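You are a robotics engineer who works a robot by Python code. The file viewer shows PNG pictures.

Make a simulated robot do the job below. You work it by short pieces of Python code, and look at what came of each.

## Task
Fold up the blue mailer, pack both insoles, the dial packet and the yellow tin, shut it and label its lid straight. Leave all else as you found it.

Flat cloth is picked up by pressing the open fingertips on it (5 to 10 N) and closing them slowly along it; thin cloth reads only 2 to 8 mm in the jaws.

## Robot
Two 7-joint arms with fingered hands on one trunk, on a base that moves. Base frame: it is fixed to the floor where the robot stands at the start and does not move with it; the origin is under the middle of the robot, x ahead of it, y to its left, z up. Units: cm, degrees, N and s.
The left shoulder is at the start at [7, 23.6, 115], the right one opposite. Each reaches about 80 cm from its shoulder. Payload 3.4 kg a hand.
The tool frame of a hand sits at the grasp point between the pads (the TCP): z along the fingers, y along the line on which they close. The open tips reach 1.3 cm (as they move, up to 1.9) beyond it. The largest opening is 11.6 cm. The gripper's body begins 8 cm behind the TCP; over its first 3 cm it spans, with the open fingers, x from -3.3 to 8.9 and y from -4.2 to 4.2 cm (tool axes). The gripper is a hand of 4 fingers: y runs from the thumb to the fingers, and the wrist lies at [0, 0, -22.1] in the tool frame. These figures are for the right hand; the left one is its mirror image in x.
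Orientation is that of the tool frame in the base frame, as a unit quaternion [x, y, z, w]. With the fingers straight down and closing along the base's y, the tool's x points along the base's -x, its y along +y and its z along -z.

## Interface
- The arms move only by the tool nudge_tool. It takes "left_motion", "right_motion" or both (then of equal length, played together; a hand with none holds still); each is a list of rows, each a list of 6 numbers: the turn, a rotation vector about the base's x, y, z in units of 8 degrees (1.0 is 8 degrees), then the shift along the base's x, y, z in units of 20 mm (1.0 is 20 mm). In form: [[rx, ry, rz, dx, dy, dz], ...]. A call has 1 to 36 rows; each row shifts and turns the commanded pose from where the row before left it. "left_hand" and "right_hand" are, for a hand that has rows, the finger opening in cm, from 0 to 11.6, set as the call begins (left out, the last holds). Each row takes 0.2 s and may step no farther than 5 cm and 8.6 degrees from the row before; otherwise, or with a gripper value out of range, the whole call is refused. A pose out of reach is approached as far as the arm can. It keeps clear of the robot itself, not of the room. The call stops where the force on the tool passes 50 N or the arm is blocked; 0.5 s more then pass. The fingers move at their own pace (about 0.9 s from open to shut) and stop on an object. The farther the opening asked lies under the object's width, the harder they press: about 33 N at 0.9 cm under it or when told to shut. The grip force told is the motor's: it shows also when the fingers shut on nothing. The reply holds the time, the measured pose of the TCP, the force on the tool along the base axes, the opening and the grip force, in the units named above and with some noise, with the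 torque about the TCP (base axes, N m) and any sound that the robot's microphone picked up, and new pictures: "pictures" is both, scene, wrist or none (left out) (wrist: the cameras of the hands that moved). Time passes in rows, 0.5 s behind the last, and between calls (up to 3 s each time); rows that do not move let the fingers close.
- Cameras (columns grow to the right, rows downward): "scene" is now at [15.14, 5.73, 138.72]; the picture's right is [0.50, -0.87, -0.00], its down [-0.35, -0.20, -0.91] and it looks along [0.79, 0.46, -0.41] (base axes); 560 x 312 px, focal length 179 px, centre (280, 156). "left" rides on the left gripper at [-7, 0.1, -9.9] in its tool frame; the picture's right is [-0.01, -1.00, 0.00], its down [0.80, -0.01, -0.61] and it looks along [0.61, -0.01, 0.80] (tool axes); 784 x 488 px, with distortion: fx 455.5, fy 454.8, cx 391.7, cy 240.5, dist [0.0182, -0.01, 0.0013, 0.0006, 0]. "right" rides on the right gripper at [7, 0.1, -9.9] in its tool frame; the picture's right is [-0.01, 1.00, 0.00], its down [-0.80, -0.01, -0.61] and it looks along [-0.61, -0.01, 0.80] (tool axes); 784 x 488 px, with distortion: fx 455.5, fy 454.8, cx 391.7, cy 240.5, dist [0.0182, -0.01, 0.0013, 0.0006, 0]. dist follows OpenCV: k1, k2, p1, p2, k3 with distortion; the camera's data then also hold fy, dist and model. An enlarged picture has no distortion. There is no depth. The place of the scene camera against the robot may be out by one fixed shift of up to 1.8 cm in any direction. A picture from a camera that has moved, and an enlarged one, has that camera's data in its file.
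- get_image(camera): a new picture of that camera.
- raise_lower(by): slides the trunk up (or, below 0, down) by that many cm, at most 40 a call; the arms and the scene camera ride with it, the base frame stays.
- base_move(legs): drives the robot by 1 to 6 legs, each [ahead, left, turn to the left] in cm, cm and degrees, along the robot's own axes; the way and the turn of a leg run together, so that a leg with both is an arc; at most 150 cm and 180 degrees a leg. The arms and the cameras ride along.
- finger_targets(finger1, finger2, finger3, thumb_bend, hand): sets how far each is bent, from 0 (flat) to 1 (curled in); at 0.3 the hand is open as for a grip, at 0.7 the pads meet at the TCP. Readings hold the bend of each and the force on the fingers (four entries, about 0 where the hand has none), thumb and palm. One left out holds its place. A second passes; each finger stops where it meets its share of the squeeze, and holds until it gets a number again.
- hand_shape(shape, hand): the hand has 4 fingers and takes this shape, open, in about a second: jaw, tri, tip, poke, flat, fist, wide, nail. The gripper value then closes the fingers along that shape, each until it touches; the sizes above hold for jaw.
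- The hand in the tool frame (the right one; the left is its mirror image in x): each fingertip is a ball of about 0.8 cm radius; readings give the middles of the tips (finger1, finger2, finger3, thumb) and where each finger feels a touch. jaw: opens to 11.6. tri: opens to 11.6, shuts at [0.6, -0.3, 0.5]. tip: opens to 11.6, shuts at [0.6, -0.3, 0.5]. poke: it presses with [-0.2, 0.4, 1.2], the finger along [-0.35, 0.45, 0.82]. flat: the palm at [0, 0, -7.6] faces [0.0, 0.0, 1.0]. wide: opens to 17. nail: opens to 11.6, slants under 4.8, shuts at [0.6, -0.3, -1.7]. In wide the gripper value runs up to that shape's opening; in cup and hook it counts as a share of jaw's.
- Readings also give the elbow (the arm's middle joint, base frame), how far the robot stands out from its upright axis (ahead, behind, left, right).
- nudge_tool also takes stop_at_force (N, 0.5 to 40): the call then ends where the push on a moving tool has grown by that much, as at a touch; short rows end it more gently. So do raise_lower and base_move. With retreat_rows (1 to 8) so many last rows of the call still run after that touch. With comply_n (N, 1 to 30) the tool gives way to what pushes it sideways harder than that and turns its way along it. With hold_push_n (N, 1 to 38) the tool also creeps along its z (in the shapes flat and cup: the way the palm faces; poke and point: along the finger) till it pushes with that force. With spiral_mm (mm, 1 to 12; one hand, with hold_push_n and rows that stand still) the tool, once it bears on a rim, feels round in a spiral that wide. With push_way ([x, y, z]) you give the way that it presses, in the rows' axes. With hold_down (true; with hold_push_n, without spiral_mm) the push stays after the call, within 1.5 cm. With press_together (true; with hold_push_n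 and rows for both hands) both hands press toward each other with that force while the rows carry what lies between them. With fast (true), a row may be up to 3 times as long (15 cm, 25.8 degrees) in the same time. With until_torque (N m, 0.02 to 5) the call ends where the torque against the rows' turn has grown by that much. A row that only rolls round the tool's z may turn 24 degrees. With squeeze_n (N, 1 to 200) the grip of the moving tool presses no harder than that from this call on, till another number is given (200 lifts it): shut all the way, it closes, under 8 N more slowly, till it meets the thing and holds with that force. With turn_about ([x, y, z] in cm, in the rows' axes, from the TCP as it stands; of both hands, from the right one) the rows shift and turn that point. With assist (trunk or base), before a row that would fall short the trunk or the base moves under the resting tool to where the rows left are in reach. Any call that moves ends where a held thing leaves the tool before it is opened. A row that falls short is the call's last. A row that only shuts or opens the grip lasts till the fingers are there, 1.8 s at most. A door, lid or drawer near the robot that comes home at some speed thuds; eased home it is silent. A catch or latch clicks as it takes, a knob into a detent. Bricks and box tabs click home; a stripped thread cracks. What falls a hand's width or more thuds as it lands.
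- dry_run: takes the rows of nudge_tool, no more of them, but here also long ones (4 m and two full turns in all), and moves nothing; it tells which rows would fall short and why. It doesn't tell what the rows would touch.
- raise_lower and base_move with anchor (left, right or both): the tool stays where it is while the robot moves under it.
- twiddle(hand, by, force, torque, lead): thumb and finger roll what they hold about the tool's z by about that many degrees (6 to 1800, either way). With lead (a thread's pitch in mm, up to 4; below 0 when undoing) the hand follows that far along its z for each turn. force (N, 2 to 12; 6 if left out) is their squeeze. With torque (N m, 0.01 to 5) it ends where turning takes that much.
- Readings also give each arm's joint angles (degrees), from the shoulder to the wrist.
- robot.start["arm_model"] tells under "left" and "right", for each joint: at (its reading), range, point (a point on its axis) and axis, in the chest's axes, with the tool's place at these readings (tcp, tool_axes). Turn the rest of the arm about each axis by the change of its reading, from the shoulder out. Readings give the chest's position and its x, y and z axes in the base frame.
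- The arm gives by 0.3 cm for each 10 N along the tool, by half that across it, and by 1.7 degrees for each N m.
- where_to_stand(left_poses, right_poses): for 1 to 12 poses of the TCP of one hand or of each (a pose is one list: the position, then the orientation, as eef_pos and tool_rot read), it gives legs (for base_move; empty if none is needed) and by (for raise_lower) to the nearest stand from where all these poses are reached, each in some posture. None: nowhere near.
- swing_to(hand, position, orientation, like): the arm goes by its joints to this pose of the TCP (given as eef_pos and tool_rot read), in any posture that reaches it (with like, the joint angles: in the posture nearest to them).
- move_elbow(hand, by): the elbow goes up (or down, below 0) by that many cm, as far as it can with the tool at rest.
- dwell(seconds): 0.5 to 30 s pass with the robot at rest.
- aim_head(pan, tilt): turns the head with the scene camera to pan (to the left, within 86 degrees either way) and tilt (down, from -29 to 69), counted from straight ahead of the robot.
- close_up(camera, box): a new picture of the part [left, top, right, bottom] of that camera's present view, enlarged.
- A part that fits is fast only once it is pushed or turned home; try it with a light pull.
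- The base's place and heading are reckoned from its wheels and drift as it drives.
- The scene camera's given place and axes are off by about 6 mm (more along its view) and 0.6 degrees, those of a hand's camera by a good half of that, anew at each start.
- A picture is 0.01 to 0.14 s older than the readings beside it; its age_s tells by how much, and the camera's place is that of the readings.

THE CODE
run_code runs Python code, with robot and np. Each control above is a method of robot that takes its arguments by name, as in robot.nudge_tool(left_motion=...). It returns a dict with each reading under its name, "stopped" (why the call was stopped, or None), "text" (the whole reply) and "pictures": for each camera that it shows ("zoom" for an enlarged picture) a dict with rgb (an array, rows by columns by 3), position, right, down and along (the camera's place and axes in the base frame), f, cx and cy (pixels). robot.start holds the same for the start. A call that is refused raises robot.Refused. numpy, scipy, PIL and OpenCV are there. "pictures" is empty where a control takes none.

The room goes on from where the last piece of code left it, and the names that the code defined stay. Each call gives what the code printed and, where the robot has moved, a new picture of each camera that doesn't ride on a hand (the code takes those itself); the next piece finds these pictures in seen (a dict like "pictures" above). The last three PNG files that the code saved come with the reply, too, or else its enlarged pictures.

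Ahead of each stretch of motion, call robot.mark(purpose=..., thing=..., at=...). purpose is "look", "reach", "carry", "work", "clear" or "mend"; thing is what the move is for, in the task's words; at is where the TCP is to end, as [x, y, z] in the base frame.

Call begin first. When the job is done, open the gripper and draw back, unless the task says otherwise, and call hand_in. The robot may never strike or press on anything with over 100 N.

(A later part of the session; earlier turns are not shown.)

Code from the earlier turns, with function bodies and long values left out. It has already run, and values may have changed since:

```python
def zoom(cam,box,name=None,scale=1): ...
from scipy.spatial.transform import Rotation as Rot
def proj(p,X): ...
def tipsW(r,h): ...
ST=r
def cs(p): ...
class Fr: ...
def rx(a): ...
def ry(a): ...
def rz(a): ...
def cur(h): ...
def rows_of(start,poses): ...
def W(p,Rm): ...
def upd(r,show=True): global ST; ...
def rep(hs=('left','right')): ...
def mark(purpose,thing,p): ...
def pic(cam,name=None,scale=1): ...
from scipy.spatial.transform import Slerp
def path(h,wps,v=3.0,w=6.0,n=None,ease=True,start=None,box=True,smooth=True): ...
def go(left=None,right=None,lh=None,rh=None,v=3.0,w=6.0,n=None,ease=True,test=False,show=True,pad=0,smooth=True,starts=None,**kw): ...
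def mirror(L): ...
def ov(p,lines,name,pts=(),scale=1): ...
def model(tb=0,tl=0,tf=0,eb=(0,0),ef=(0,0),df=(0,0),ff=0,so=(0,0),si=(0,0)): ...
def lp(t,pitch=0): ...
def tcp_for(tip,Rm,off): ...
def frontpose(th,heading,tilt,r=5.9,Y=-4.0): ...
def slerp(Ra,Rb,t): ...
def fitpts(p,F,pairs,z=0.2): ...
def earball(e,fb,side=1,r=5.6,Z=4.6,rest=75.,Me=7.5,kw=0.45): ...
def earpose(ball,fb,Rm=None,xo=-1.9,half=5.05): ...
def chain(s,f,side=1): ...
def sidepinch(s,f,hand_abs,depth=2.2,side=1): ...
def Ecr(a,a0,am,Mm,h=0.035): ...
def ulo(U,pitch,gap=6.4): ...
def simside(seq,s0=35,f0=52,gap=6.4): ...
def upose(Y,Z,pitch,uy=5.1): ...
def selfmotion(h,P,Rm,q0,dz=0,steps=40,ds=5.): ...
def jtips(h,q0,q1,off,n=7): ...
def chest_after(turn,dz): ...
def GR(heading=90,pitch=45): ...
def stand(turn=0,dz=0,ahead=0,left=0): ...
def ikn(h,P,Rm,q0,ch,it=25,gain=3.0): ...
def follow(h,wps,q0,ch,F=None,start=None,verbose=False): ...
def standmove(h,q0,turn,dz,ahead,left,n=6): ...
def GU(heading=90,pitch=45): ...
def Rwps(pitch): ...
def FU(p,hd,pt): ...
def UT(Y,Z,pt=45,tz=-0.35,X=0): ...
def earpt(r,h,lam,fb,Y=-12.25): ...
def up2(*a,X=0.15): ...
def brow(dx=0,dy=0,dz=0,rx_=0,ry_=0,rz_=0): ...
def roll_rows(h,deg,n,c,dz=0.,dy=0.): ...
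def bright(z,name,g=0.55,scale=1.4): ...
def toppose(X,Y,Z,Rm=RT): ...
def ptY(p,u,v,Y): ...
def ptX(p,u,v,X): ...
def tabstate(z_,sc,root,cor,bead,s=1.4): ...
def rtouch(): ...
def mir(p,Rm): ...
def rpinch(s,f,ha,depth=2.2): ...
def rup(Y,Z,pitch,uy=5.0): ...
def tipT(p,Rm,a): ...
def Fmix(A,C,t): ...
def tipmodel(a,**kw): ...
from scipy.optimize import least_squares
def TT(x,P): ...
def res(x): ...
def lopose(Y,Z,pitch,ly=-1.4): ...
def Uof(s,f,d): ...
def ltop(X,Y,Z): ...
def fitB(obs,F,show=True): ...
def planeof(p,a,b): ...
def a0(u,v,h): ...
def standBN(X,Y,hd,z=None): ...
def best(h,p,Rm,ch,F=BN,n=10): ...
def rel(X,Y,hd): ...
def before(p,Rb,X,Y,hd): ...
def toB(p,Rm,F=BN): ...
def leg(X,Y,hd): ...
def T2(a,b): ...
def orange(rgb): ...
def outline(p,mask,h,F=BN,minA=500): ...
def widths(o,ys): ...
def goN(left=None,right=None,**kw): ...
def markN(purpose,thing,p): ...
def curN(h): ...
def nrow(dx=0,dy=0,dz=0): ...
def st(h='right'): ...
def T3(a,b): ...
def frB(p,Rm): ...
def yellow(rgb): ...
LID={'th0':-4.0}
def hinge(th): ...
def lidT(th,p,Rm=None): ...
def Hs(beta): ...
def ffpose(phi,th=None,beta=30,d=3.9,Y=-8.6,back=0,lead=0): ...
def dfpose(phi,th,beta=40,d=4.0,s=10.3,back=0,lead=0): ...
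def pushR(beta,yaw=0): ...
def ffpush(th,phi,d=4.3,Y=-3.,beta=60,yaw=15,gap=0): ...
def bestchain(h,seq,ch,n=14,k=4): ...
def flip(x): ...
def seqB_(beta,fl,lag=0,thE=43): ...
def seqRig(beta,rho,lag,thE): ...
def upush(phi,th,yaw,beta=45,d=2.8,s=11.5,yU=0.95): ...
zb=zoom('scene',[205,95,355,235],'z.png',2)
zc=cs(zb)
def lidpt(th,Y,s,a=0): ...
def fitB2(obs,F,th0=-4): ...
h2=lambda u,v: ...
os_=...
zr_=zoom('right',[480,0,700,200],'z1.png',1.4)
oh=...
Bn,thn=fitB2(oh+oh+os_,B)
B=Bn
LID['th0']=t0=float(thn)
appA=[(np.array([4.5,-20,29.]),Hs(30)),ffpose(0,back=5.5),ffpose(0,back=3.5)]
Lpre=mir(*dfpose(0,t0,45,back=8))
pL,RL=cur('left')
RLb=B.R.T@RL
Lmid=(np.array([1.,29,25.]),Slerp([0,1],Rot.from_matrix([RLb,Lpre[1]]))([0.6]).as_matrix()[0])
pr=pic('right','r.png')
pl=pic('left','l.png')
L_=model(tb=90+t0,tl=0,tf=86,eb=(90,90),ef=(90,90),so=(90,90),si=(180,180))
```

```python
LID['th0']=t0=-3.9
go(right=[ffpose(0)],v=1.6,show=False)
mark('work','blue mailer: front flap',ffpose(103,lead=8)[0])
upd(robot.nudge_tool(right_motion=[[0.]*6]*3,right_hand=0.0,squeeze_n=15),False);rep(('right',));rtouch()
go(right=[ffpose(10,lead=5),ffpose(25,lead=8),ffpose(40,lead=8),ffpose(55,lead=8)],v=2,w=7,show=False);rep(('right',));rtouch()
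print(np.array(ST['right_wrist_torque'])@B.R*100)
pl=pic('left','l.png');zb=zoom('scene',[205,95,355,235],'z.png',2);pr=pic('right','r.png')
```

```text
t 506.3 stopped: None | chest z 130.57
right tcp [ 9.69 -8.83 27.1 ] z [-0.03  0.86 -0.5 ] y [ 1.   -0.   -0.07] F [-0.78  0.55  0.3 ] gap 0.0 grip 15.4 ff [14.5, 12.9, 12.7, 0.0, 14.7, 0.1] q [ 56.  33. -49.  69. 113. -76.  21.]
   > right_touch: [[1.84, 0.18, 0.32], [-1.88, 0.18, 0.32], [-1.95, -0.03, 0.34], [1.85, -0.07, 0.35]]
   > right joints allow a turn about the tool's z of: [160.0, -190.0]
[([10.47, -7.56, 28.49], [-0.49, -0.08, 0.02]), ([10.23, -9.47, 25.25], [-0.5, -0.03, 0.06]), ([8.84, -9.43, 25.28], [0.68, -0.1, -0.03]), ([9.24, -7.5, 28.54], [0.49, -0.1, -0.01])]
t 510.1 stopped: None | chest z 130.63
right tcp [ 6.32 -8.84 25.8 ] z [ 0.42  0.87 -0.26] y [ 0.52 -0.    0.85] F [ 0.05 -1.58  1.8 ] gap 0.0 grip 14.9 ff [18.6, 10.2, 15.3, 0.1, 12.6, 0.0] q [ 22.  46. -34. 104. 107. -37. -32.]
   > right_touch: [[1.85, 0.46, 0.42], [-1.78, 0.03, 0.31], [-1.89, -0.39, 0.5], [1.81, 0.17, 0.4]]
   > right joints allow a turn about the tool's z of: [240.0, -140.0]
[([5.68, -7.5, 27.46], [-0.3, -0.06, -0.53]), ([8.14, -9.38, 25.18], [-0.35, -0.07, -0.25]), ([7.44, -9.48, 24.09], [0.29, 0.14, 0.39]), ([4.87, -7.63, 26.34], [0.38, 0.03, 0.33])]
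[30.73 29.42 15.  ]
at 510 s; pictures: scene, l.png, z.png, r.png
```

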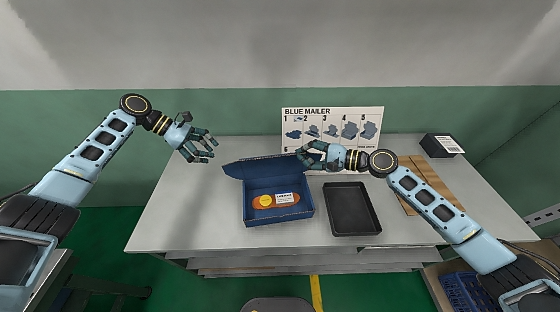

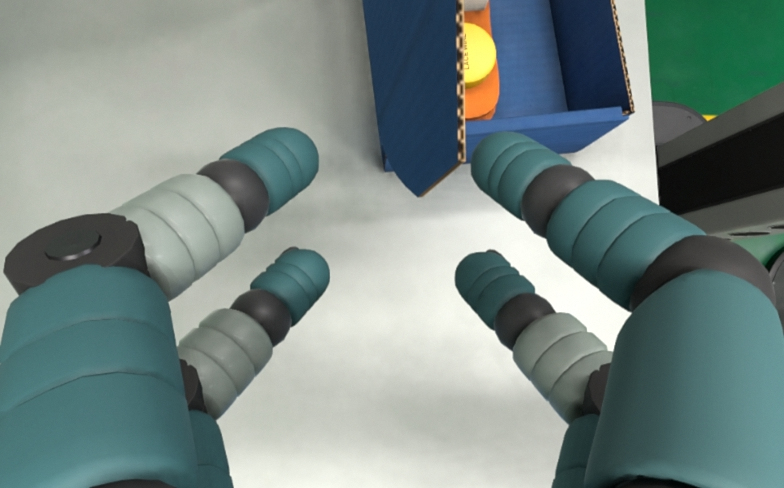

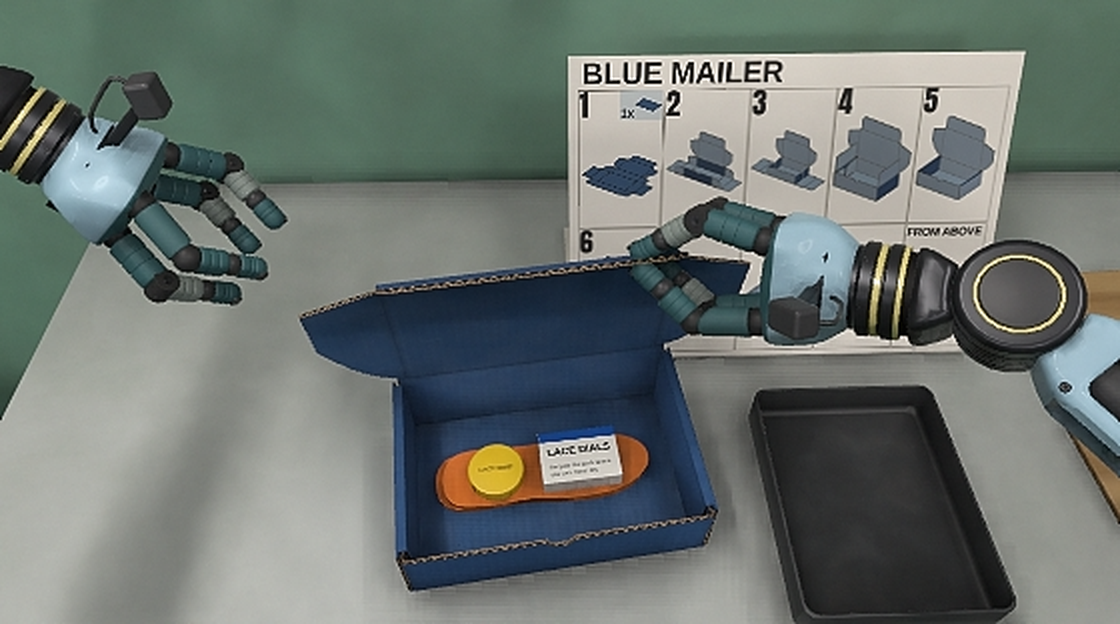

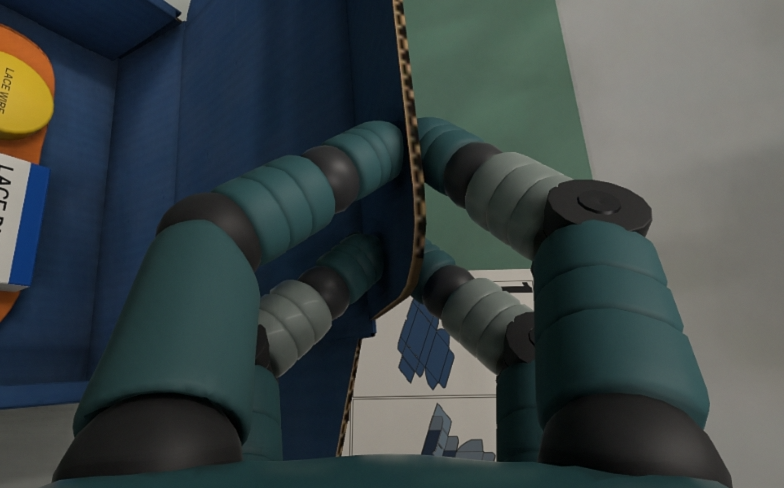

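```python
zc=cs(zb)
def fit6(obs,x0,fix=(),show=True):
    """x: dX,dY,dZ,yaw,pitch(forward tip),roll,back lean,lid crease,front flap"""
    x0=np.array(x0,float);fr=[i for i in range(len(x0)) if i not in fix]
    def place(x,P):
        P=np.array(P(x) if callable(P) else P,float);c=np.array([-8.1,0,0])
        return B.w(np.array(x[:3])+rz(x[3])@(ry(-x[4])@rx(x[5])@(P-c)+c))
    def res(v):
        x=x0.copy();x[fr]=v;r=[]
        for p,uv,P in obs:
            X=place(x,P);d=np.dot(X-p['position'],p['along'])/p['f'];r+=list((proj(p,X)[0]-np.array(uv))*d)
        return np.array(r)
    s=least_squares(res,x0[fr],loss='soft_l1',f_scale=0.2);x=x0.copy();x[fr]=s.x
    if show: print('x',x.round(2),'res',s.fun.round(1).tolist())
    return x,place
def LP(Y,s,a=0): return lambda x: np.array([7.95-7.4*np.sin(np.radians(x[6])),0,0.2+7.4*np.cos(np.radians(x[6]))])+ry(-x[6]-x[7])@np.array([a,Y,s])
def FP(Y,d): return lambda x: LP(Y,15.55)(x)+ry(-x[6]-x[7]-x[8])@np.array([0,0,d])
obs=[(zc,h2(409,591),[-8.1,12.7,0.]),(zc,h2(707,545),[-8.1,-12.7,0.]),(zc,h2(398,558),[-8.1,12.7,7.55]),(zc,h2(719,511),[-8.1,-12.7,7.55]),(zc,h2(418,426),[7.8,11.75,.3]),(zc,h2(660,395),[7.8,-11.75,.3]),
 (zc,h2(396,379),LP(11.5,0)),(zc,h2(664,347),LP(-11.5,0)),(zc,h2(376,287),LP(11.5,15.55)),(zc,h2(300,317),LP(17.85,12.55)),(zc,h2(749,263),LP(-17.85,12.55)),(zc,h2(410,286),FP(9.5,6.8)),
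 (pl,(462,161),LP(17.85,12.55)),(pl,(419,196),LP(17.85,6.65)),(pl,(633,113),[-8.1,12.7,7.55]),(pl,(577,151),[-8.1,12.7,0]),(pl,(386,172),[8.1,12.7,0]),
 (pr,(372,335),LP(-11.5,15.55)),(pr,(421,245),FP(-9.5,6.8)),(pr,(117,60),[7.8,11.75,.3]),(pr,(186,22),LP(11.5,0))]
x,place=fit6(obs,[0,0,0,5,5,0,0,0,40])
for c in ([-8.1,12.7,0],[-8.1,-12.7,0],[8.1,12.7,0],[8.1,-12.7,0]): print(B.b(place(x,c)).round(2))
```

```text
x [ 2.35 -0.79  0.32  7.89 -0.92 -0.03 -3.02 12.26 38.58] res [0.1, 0.4, -0.1, 0.4, -0.2, -0.0, 0.0, -0.2, -0.4, 0.2, -0.7, 0.1, 0.9, 0.0, -0.8, 0.0, 0.1, -0.1, -0.1, 0.0, 0.2, 0.0, -0.9, 0.4, 0.0, -0.3, 0.0, -0.2, -0.3, -0.1, -0.0, -0.1, -0.3, 0.0, 0.4, 0.3, 0.3, -0.4, 0.0, -0.1, 0.0, 0.2]
[-7.42 10.68  0.31]
[ -3.93 -14.48   0.32]
[ 8.63 12.9   0.05]
[ 12.12 -12.26   0.06]
at 510 s; pictures: none, as the robot has not moved
```

```python
Bsq=B
B=Fr(B.w([x[0],x[1],0]),B.ang+np.radians(x[3]))
LID['lean']=-3.0;thN=x[6]+x[7]
def hinge(th):
    lean=np.radians(LID['lean']);return np.array([7.95-7.4*np.sin(lean),0,0.2+7.4*np.cos(lean)])
def dfp(phi,th,rho=-15,lag=0,beta=45,back=0):
    p,R_=dfpose(phi,th,beta,back=back,lead=-lag);return p,R_@rz(rho)
def inF(F,x_): return B.b(F.w(x_[0])),B.R.T@F.wR(x_[1])
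def drytest(h,wps):
    P=[cur(h)]+[W(*w) for w in wps];rows=[]
    for a,b in zip(P[:-1],P[1:]): rows+=rows_of(a,[b])
    return robot.dry_run(**{h+'_motion':rows})['text'].split('\n')[0][:230]
for rho in (0,-18):
    for lag in (0,15):
        for thE in (35,44):
            s_=[dfp(0,5,rho),dfp(30,5,rho),dfp(60,5,rho,lag/3),dfp(93,5,rho,lag),dfp(93,20,rho,lag),dfp(93,thE,rho,lag),dfp(93,thE,rho,lag,back=7)]
            print(rho,lag,thE,drytest('left',[inF(Bsq,mir(*w)) for w in s_]))
```

```text
0 0 35 left hand would fall short: row 7 (row 7: joint 7 at its end (1 is at the shoulder); short by 6.0 cm and 1.0 degrees; another posture of the arm reaches the last pose; with assist the robot looks for a place from which the rows ar
0 0 44 left hand would fall short: row 6, 7 (row 6: joint 7 at its end (1 is at the shoulder); short by 2.0 cm and 10.0 degrees; another posture of the arm reaches the last pose; with assist the robot looks for a place from which the row
0 15 35 every row is in reach
0 15 44 left hand would fall short: row 6, 7 (row 6: joint 7 at its end (1 is at the shoulder); short by 1.4 cm and 7.0 degrees; another posture of the arm reaches the last pose; with assist the robot looks for a place from which the rows
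-18 0 35 every row is in reach
-18 0 44 left hand would fall short: row 6, 7 (row 6: joint 7 at its end (1 is at the shoulder); short by 0.8 cm and 4.0 degrees; another posture of the arm reaches the last pose; with assist the robot looks for a place from which the rows
-18 15 35 every row is in reach
-18 15 44 left hand would fall short: row 6, 7 (row 6: joint 7 at its end (1 is at the shoulder); short by 0.4 cm and 2.0 degrees; another posture of the arm reaches the last pose; with assist the robot looks for a place from which the rows
at 510 s; pictures: scene
```

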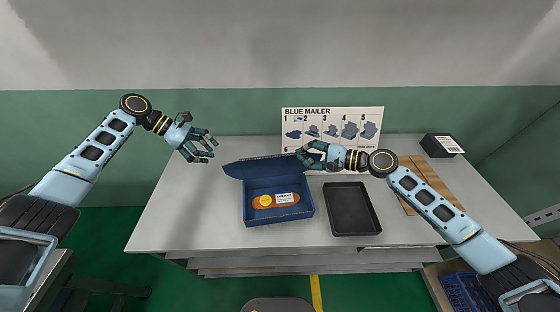

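```python
def dfp(phi,th,rho=-20,lag=0,beta=43,back=0):
    p,R_=dfpose(phi,th,beta,back=back,lead=-lag);return p,R_@rz(rho)
mark('reach','blue mailer: left dust flap',mir(*dfp(0,thN))[0])
go(left=[mir(*dfp(0,thN,back=6.5)),mir(*dfp(0,thN,back=3.5))],v=2,w=6)
pl=pic('left','l.png')
def mdl(th,ff=0,df=(0,0)): return model(tb=90+LID['lean'],tl=th-LID['lean'],tf=86,eb=(90,90),ef=(90,90),so=(90,90),si=(180,180),ff=ff,df=df)
ov(pl,mdl(thN,38.6),'lo.png')
```

```text
t 512.3 stopped: None | chest z 130.63
left tcp [ 6.25 18.49 20.39] z [ 0.11 -0.73 -0.67] y [ 0.89 -0.23  0.4 ] F [-0.27 -1.31  0.6 ] gap 3.73 grip 0.1 ff [0.0, 0.1, 0.0, 0.0, 0.1, 0.0] q [ 31.  55. -35.  95.  99. -63.   0.]
right tcp [ 2.73 -8.6  25.74] z [ 0.54  0.8  -0.26] y [ 0.52 -0.07  0.85] F [-0.27 -0.1   2.  ] gap 0.0 grip 15.0 ff [18.5, 10.2, 15.8, 0.0, 12.2, 0.1] q [ 22.  46. -34. 104. 107. -38. -32.]
   > right_touch: [[1.89, 0.44, 0.37], [-1.78, 0.02, 0.28], [-1.92, -0.35, 0.51], [1.8, 0.16, 0.5]]
   > left joints allow a turn about the tool's z of: [170.0, -170.0]
at 512 s; pictures: scene, l.png, lo.png
```

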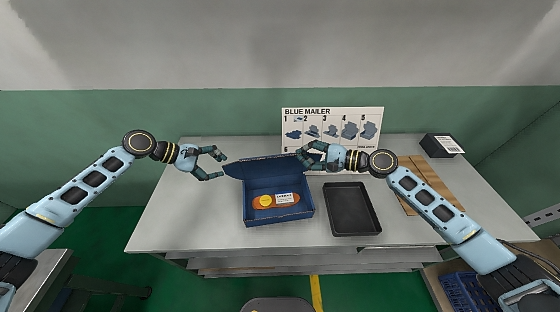

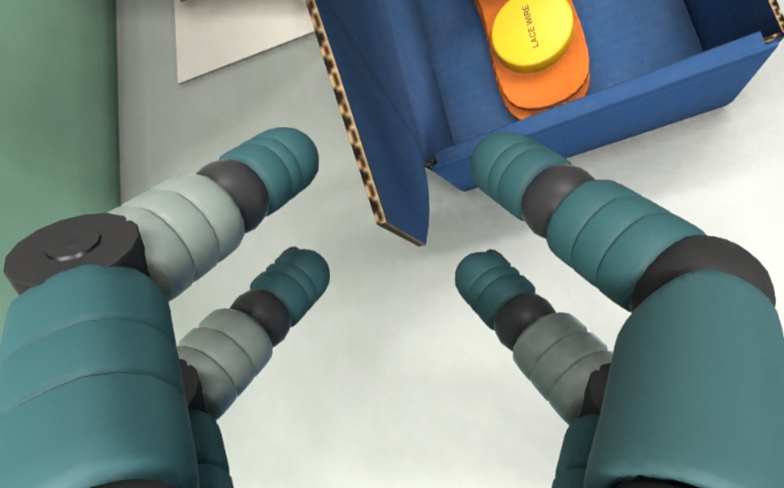

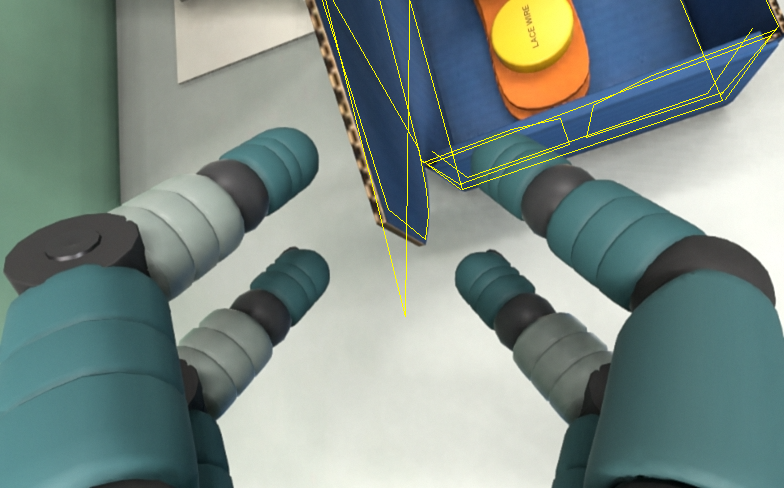

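```python
go(left=[mir(*dfp(0,thN))],v=1.5,show=False)
upd(robot.nudge_tool(left_motion=[[0.]*6]*3,left_hand=0.0,squeeze_n=14),False);rep();print(ST['left_fingertips'])
P,Rm=cur('right');p,Rb=B.b(P),B.R.T@Rm;C=lidT(thN,[0,0,15.55])
arc=lambda a:(C+ry(-a)@(p-C),ry(-a)@Rb)
mark('work','blue mailer: front flap',arc(64)[0])
go(right=[arc(a) for a in (15,30,45,64)],v=2,w=7,test=True)
go(right=[arc(a) for a in (14,28,42)],v=2,w=7,show=False);rep();rtouch()
print(np.array(ST['right_wrist_torque'])@B.R*100,np.array(ST['left_wrist_torque'])@B.R*100)
pl=pic('left','l.png');zb=zoom('scene',[205,95,355,235],'z.png',2);pr=pic('right','r.png')
```

```text
t 515.5 stopped: None | chest z 130.63
left tcp [ 6.46 15.97 17.98] z [ 0.11 -0.73 -0.67] y [ 0.89 -0.23  0.39] F [ 1.62 -0.3   2.6 ] gap 0.21 grip 14.2 ff [9.4, 11.1, 13.9, 0.0, 4.6, 0.0] q [ 32.  50. -38.  93.  95. -61.   1.]
right tcp [ 2.62 -8.48 25.75] z [ 0.54  0.8  -0.26] y [ 0.52 -0.07  0.85] F [-1.87  0.96  0.  ] gap 0.0 grip 15.0 ff [18.7, 9.9, 16.0, 0.0, 13.7, 0.0] q [ 22.  46. -34. 104. 107. -38. -32.]
   > left_touch: [[-1.99, 1.06, 0.21], [1.68, -0.01, 0.35], [1.99, -0.32, 0.48], [-1.7, 0.7, 0.12]]
   > right_touch: [[1.85, 0.49, 0.37], [-1.81, -0.02, 0.28], [-1.85, -0.36, 0.51], [1.79, 0.07, 0.51]]
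   > left joints allow a turn about the tool's z of: [170.0, -170.0]
[[-1.93, 1.57, 0.37], [1.89, 0.52, 0.38], [1.86, -0.86, 0.49], [-1.8, 0.13, 0.06]]
11 rows; every row is in reach
right fingertips at the last pose, as now bent (base frame): [[54.4, 55.6, 103.6], [57.9, 54.6, 104.8], [58.5, 55.0, 103.6], [55.0, 55.9, 102.5]]
t 517.7 stopped: None | chest z 130.69
left tcp [ 6.47 15.94 18.02] z [ 0.11 -0.73 -0.67] y [ 0.89 -0.23  0.39] F [0.71 0.11 0.4 ] gap 0.27 grip 13.8 ff [9.2, 10.9, 13.9, 0.1, 4.6, 0.1] q [ 32.  50. -38.  93.  95. -61.   2.]
right tcp [ 1.83 -8.54 22.66] z [0.57 0.8  0.17] y [-0.19 -0.08  0.98] F [-1.31  0.27 -0.5 ] gap 0.0 grip 15.7 ff [19.8, 9.6, 16.5, 0.1, 13.5, 0.0] q [   4.   21.  -13.   88.  126.  -53. -107.]
   > left_touch: [[-2.0, 0.98, 0.33], [1.68, 0.06, 0.33], [2.0, -0.41, 0.47], [-1.61, 0.57, 0.16]]
   > right_touch: [[1.89, 0.44, 0.47], [-1.78, -0.06, 0.39], [-1.87, -0.4, 0.56], [1.86, 0.17, 0.38]]
   > right joints allow a turn about the tool's z of: [300.0, -70.0]
[([0.41, -7.11, 23.37], [0.1, 0.03, -0.4]), ([3.52, -9.32, 23.36], [-0.04, 0.05, -0.5]), ([3.74, -9.32, 22.08], [-0.01, 0.15, 0.49]), ([0.63, -7.11, 22.17], [-0.09, -0.03, 0.52])]
[15.2  26.04 34.  ] [ 6.16 15.88 13.  ]
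at 518 s; pictures: scene, l.png, z.png, r.png
```

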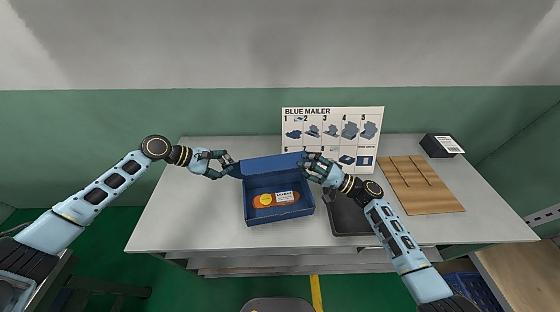

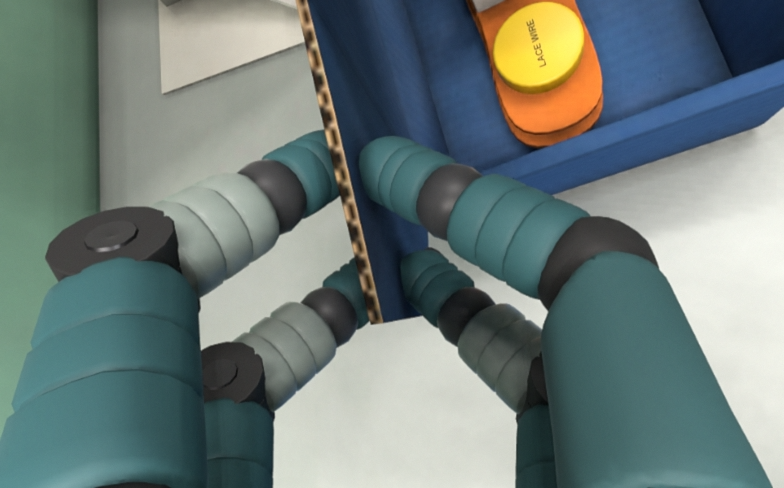

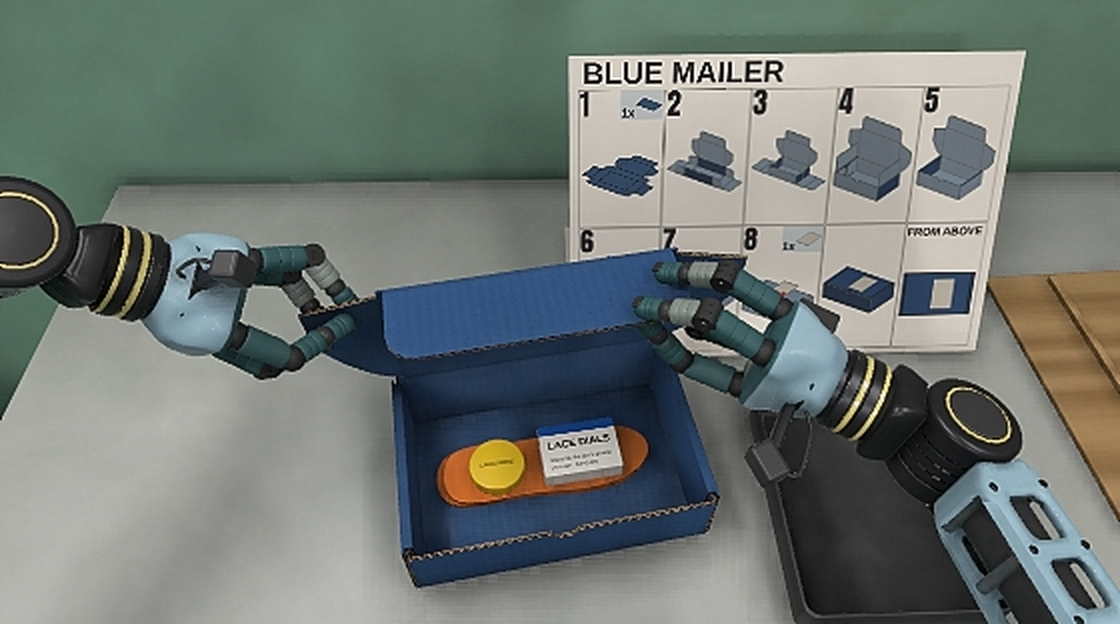

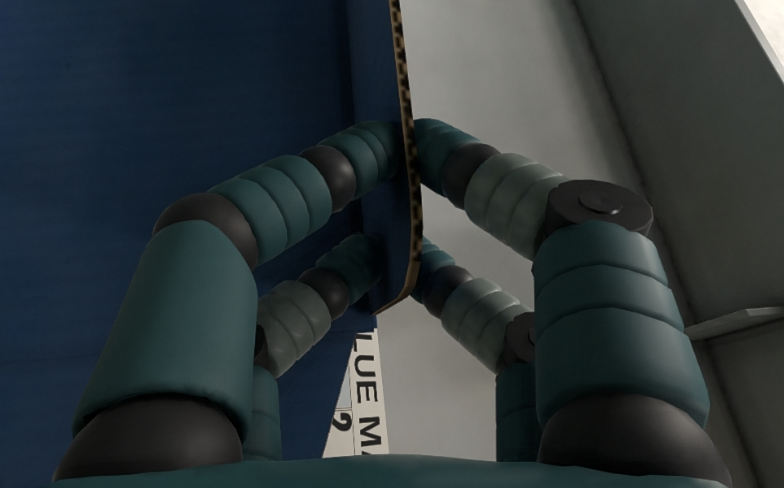

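```python
go(right=[arc(53),arc(65)],v=2,w=7,show=False);rep();rtouch()
zb=zoom('scene',[205,95,355,235],'z.png',2);pr=pic('right','r.png');pl=pic('left')
T=B.b(tipsW(ST,'right'));mid1=(T[0]+T[3])/2;mid2=(T[1]+T[2])/2;print(mid1,mid2,C)
```

```text
t 519.2 stopped: None | chest z 130.69
left tcp [ 6.42 15.92 18.06] z [ 0.11 -0.73 -0.67] y [ 0.89 -0.23  0.4 ] F [ 0.6  -0.61  3.2 ] gap 0.27 grip 14.2 ff [9.9, 11.1, 13.4, 0.0, 5.4, 0.0] q [ 32.  50. -38.  93.  95. -61.   2.]
right tcp [ 1.89 -8.49 21.23] z [0.46 0.8  0.38] y [-0.55 -0.08  0.83] F [-1.98  1.68  0.3 ] gap 0.0 grip 15.2 ff [19.1, 10.2, 16.6, 0.0, 13.4, 0.1] q [  12.   10.   -8.   66.  130.  -74. -138.]
   > left_touch: [[-1.97, 1.05, 0.34], [1.77, -0.03, 0.31], [1.94, -0.44, 0.53], [-1.71, 0.6, 0.08]]
   > right_touch: [[1.85, 0.36, 0.42], [-1.83, -0.03, 0.26], [-1.86, -0.49, 0.49], [1.85, 0.16, 0.41]]
   > right joints allow a turn about the tool's z of: [320.0, -40.0]
[([0.31, -7.05, 21.33], [0.29, -0.03, -0.4]), ([3.17, -9.27, 22.53], [0.12, -0.09, -0.48]), ([3.87, -9.27, 21.43], [-0.19, 0.11, 0.34]), ([0.97, -7.06, 20.31], [-0.26, -0.01, 0.45])]
[ 0.64 -7.06 20.82] [ 3.52 -9.27 21.98] [ 5.84  0.   22.94]
at 519 s; pictures: scene, z.png, r.png
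```

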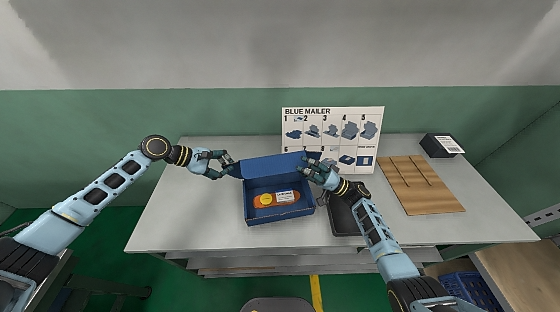

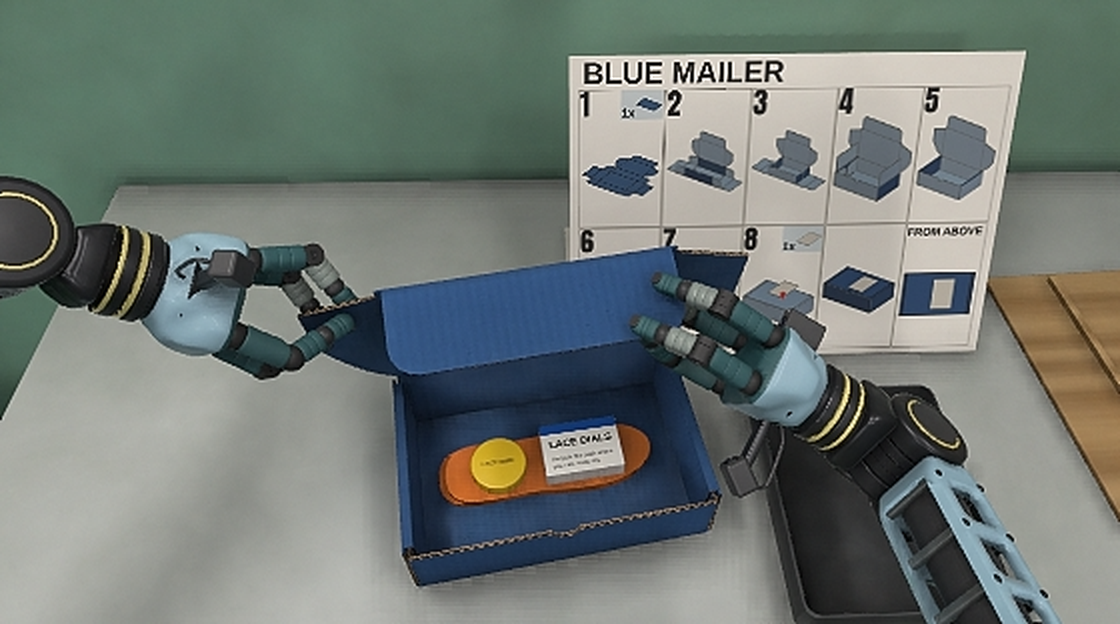

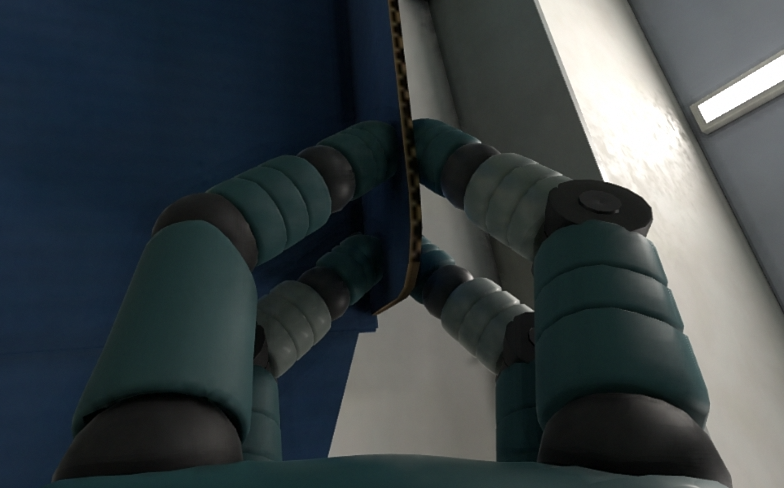

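```python
rel_=(arc(15)[0],arc(4)[1])
go(right=[(arc(42)[0],arc(38)[1]),rel_],v=2,w=8,show=False);rep(('right',));print(np.array(ST['right_wrist_torque'])@B.R*100)
mark('reach','blue mailer: right dust flap',dfp(0,thN)[0])
w1=(rel_[0]-rel_[1][:,2]*5,rel_[1]);tg=dfp(0,thN,back=7.5)
Rm_=Slerp([0,1],Rot.from_matrix([rel_[1],tg[1]]))([0.5]).as_matrix()[0]
rows=[[0.]*6]+rows_of(cur('right'),path('right',[w1,(np.array([2.5,-19,27.]),Rm_),tg,dfp(0,thN,back=5.5)],2.5,7))
upd(robot.nudge_tool(right_motion=rows,right_hand=3.6))
zb=zoom('scene',[205,95,355,235],'z.png',2);pr=pic('right','r.png');pl=pic('left')
ov(pr,mdl(thN,50),'ro.png')
```

```text
t 522.0 stopped: None | chest z 130.67
right tcp [ 2.03 -8.59 24.89] z [ 0.55  0.8  -0.22] y [ 0.45 -0.07  0.89] F [0.23 0.99 0.3 ] gap 0.0 grip 14.9 ff [15.2, 13.1, 14.4, 0.0, 14.8, 0.1] q [ 17.  46. -32. 104. 110. -36. -41.]
   > left_touch: [[-1.92, 1.01, 0.4], [1.63, 0.01, 0.22], [1.98, -0.36, 0.5], [-1.65, 0.54, 0.11]]
   > right_touch: [[1.86, 0.18, 0.34], [-1.87, 0.24, 0.41], [-1.99, 0.0, 0.39], [1.78, -0.16, 0.53]]
   > right joints allow a turn about the tool's z of: [250.0, -130.0]
[3.98 1.48 8.  ]
t 525.9 stopped: None | chest z 130.52
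left tcp [ 6.47 15.84 18.06] z [ 0.11 -0.73 -0.67] y [ 0.89 -0.23  0.39] F [ 0.53 -1.01  2.  ] gap 0.32 grip 13.8 ff [9.2, 12.7, 15.0, 0.0, 5.9, 0.1] q [ 32.  50. -38.  93.  95. -61.   2.]
right tcp [  5.98 -19.99  21.86] z [ 0.11  0.73 -0.67] y [0.89 0.23 0.39] F [-1.06 -0.4   0.7 ] gap 3.59 grip 0.0 ff [0.0, 0.1, 0.0, 0.0, 0.0, 0.0] q [ 55.  37. -45.  60. 102. -85. -23.]
   > left_touch: [[-1.98, 1.1, 0.26], [1.68, 0.0, 0.32], [1.98, -0.4, 0.51], [-1.69, 0.55, 0.13]]
   > right joints allow a turn about the tool's z of: [200.0, -150.0]
at 526 s; pictures: scene, z.png, r.png, ro.png
```

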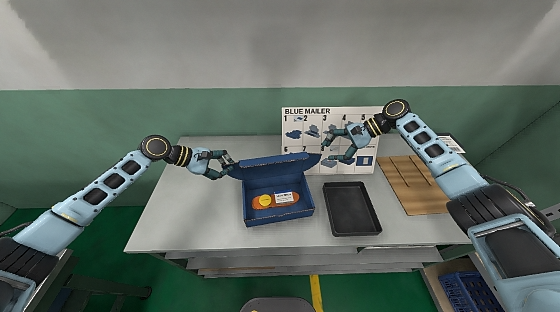

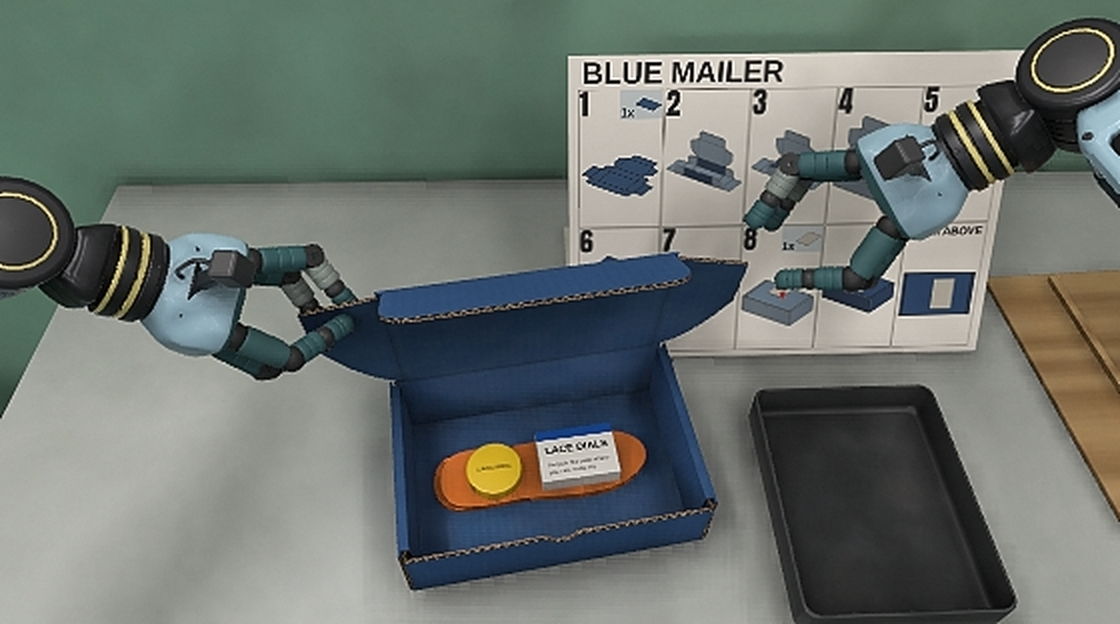

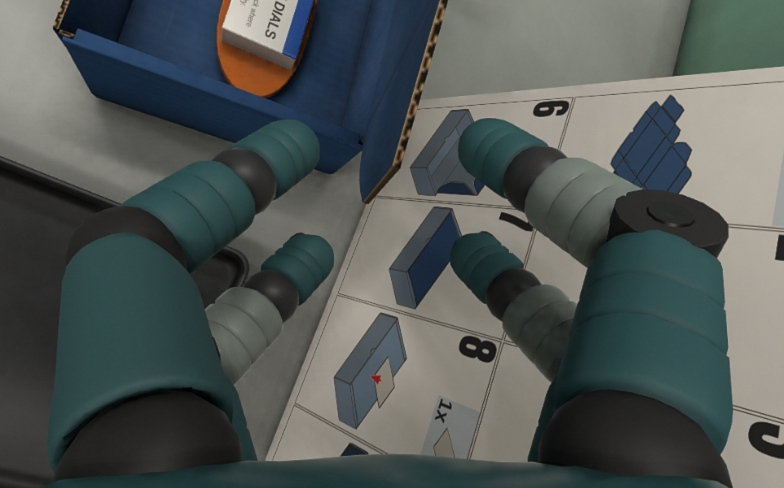

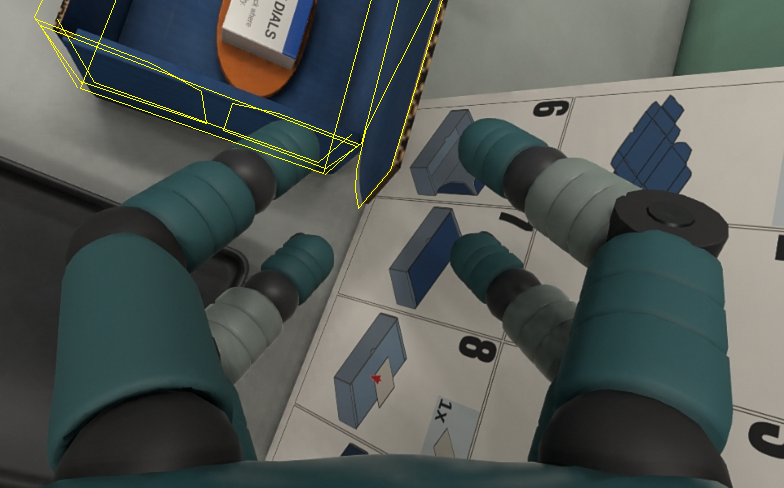

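```python
zc=cs(zb)
obs=[(zc,h2(411,589),[-8.1,12.7,0.]),(zc,h2(706,539),[-8.1,-12.7,0.]),(zc,h2(400,557),[-8.1,12.7,7.55]),(zc,h2(718,505),[-8.1,-12.7,7.55]),(zc,h2(415,427),[7.8,11.75,.3]),
 (zc,h2(392,381),LP(11.5,0)),(zc,h2(664,343),LP(-11.5,0)),(zc,h2(378,293),LP(11.5,15.55)),(zc,h2(300,316),LP(17.85,12.55)),(zc,h2(747,263),LP(-17.85,12.55)),(zc,h2(405,320),FP(9.5,6.8)),(zc,h2(668,281),FP(-9.5,6.8)),
 (pr,(397,167),LP(-17.85,12.55)),(pr,(365,203),LP(-17.85,6.65)),(pr,(58,36),[-8.1,-12.7,7.55]),(pr,(95,97),[-8.1,-12.7,0]),(pr,(331,174),[8.1,-12.7,0])]
x,place=fit6(obs,[0,0,0,0,0,0,-3,12,55])
x,place=fit6(obs,[0,0,0,0,0,0,-3,12,55],fix=(2,4,5))
print(B.b(tipsW(ST,'left')).round(2))
```

```text
x [ 0.63 -0.05 -0.13  0.58  0.3  -0.43 -0.    9.23 49.16] res [0.1, 0.2, -0.1, 0.3, -0.2, -0.1, -0.0, -0.1, -0.1, -0.3, 1.2, -0.1, -0.9, 0.2, -0.2, -0.1, -0.2, 0.5, 0.2, 0.0, -0.5, -0.1, 0.7, 0.1, 0.1, 0.0, 0.1, 0.2, -0.1, 0.0, -0.2, 0.1, 0.2, 0.4]
x [ 0.56  0.01  0.    0.86  0.    0.    0.    9.6  49.09] res [0.0, 0.3, -0.1, 0.3, -0.2, -0.1, -0.0, -0.1, -0.2, -0.2, 1.1, -0.0, -1.0, 0.2, -0.1, -0.1, -0.2, 0.5, 0.3, 0.1, -0.3, -0.1, 0.9, 0.1, 0.1, 0.1, 0.1, 0.3, -0.0, 0.1, -0.3, 0.0, 0.2, 0.3]
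[[ 7.02 13.93 19.64]
 [ 7.8  16.65 16.88]
 [ 6.58 16.91 16.28]
 [ 5.71 14.54 19.14]]
at 526 s; pictures: none, as the robot has not moved
```

```python
B=Fr(B.w([x[0],x[1],0]),B.ang+np.radians(x[3]));LID['lean']=0.;thN=9.5
go(right=[dfp(0,thN)],v=1.7,show=False)
upd(robot.nudge_tool(right_motion=[[0.]*6]*3,right_hand=0.0,squeeze_n=14),False);rep();rtouch()
def inlid(h,th):
    P,Rm=cur(h);Q=ry(-th);return Q.T@(B.b(P)-hinge(th)),Q.T@B.R.T@Rm
GL,GRr=inlid('left',thN),inlid('right',thN);print(GL[0],GRr[0])
dyaw=np.degrees(Bsq.ang-B.ang);print(dyaw)
def both(phi,th,lead=0,k=1,back=0):
    out=[]
    for (p_,R_),s in ((GL,1),(GRr,-1)):
        c=np.array([0,11.5*s,0]);R2=rz(s*(phi+lead))@R_
        tip=c+rz(s*phi)@(p_+R_[:,2]*0.45-c)
        P,Rm=lidT(th,tip-R2[:,2]*(0.45+back),R2);out.append((rz(dyaw*k)@P,rz(dyaw*k)@Rm))
    return out
s1=[both(12,thN,5,0.1),both(35,thN,7,0.4),both(60,thN,6,0.7),both(80,thN,3,0.92),both(95,thN,0,1)]
s2=[both(95,20),both(95,30),both(95,40)]
print(drytest('left',[a[0] for a in s1+s2]+[both(95,40,back=7)[0]]));print(drytest('right',[a[1] for a in s1+s2]+[both(95,40,back=7)[1]]))
go(left=[a[0] for a in s1+s2],right=[a[1] for a in s1+s2],v=2,w=7,test=True)
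```

```text
t 530.1 stopped: None | chest z 130.52
left tcp [ 6.12 15.76 18.05] z [ 0.1  -0.73 -0.67] y [ 0.89 -0.24  0.4 ] F [ 0.28 -0.8   2.7 ] gap 0.31 grip 13.7 ff [8.6, 12.6, 14.6, 0.0, 6.7, 0.1] q [ 32.  50. -38.  93.  95. -61.   2.]
right tcp [  6.23 -15.7   18.1 ] z [ 0.11  0.73 -0.68] y [0.88 0.23 0.4 ] F [0.35 0.5  0.7 ] gap 0.01 grip 14.1 ff [12.7, 9.0, 10.2, 0.0, 11.1, 0.2] q [ 53.  31. -47.  57.  99. -80. -24.]
   > left_touch: [[-2.03, 0.99, 0.23], [1.67, -0.01, 0.22], [2.07, -0.41, 0.47], [-1.72, 0.66, 0.03]]
   > right_touch: [[1.98, 0.86, 0.4], [-1.65, -0.34, 0.16], [-1.98, -0.73, 0.39], [1.73, 0.34, 0.42]]
   > right joints allow a turn about the tool's z of: [200.0, -140.0]
[([6.6, -13.89, 19.53], [-0.46, -0.05, -0.13]), ([7.26, -16.72, 16.91], [-0.56, -0.01, -0.08]), ([6.1, -16.99, 16.2], [0.42, 0.12, 0.12]), ([5.34, -14.24, 19.01], [0.46, 0.03, 0.01])]
[-0.08 15.76 10.61] [  0.04 -15.7   10.64]
-8.746302398480088
left hand would fall short: row 9 (row 9: joint 7 at its end (1 is at the shoulder); short by 6.9 cm and 0.0 degrees; another posture of the arm reaches the last pose; with assist the robot looks for a place from which the rows ar
right hand would fall short: row 9 (row 9: joint 7 at its end (1 is at the shoulder); short by 3.7 cm and 0.0 degrees; another posture of the arm reaches the last pose; with assist the robot looks for a place from which the rows a
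23 rows; every row is in reach
left fingertips at the last pose, as now bent (base frame): [[46.3, 73.1, 97.4], [46.1, 73.2, 93.5], [46.6, 72.0, 93.1], [46.6, 71.7, 96.9]]
right fingertips at the last pose, as now bent (base frame): [[53.2, 50.3, 97.4], [52.8, 50.1, 93.5], [52.7, 51.4, 93.1], [52.9, 51.6, 97.0]]
at 530 s; pictures: scene
```

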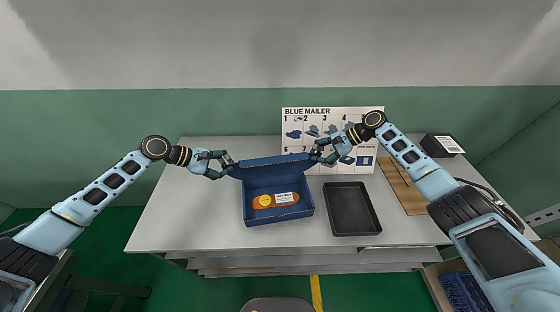

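```python
mark('work','blue mailer: dust flaps',s1[-1][1][0])
go(left=[a[0] for a in s1],right=[a[1] for a in s1],v=2,w=6.5,show=False)
Bold=B;B=Fr(B.o,B.ang+np.radians(dyaw));dyaw=0.;rep()
print(B.b(tipsW(ST,'left')).round(2),B.b(tipsW(ST,'right')).round(2))
zb=zoom('scene',[205,95,355,235],'z.png',2);pr=pic('right','r.png');pl=pic('left','l.png')
```

```text
t 534.8 stopped: None | chest z 130.64
left tcp [ 2.05 11.46 17.5 ] z [ 0.83  0.06 -0.55] y [0.11 0.96 0.27] F [-0.56  5.8   3.6 ] gap 0.44 grip 13.8 ff [10.4, 13.9, 14.1, 0.0, 4.2, 0.0] q [ -2.  11. -33. 119. -28. -68. 113.]
right tcp [  2.06 -11.43  17.42] z [ 0.83 -0.06 -0.55] y [ 0.11 -0.96  0.27] F [ 0.55 -5.49  0.5 ] gap 0.01 grip 13.8 ff [15.6, 11.0, 10.8, 0.1, 10.2, 0.0] q [  4.  17. -38. 119. -24. -70. 119.]
   > left_touch: [[-2.02, 1.02, 0.3], [1.67, 0.09, 0.33], [2.0, -0.21, 0.44], [-1.75, 0.67, 0.13]]
   > right_touch: [[2.04, 0.74, 0.33], [-1.71, -0.26, 0.23], [-2.01, -0.6, 0.37], [1.71, 0.44, 0.46]]
   > left joints allow a turn about the tool's z of: [360.0, -50.0]
   > right joints allow a turn about the tool's z of: [70.0, -360.0]
[[ 3.61 12.42 19.18]
 [ 1.34 12.57 15.98]
 [ 1.31 11.4  15.6 ]
 [ 2.99 11.03 18.93]] [[  3.55 -12.2   19.04]
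 [  1.23 -12.26  15.79]
 [  1.15 -10.91  15.49]
 [  3.3  -10.77  18.66]]
at 535 s; pictures: scene, z.png, r.png, l.png
```

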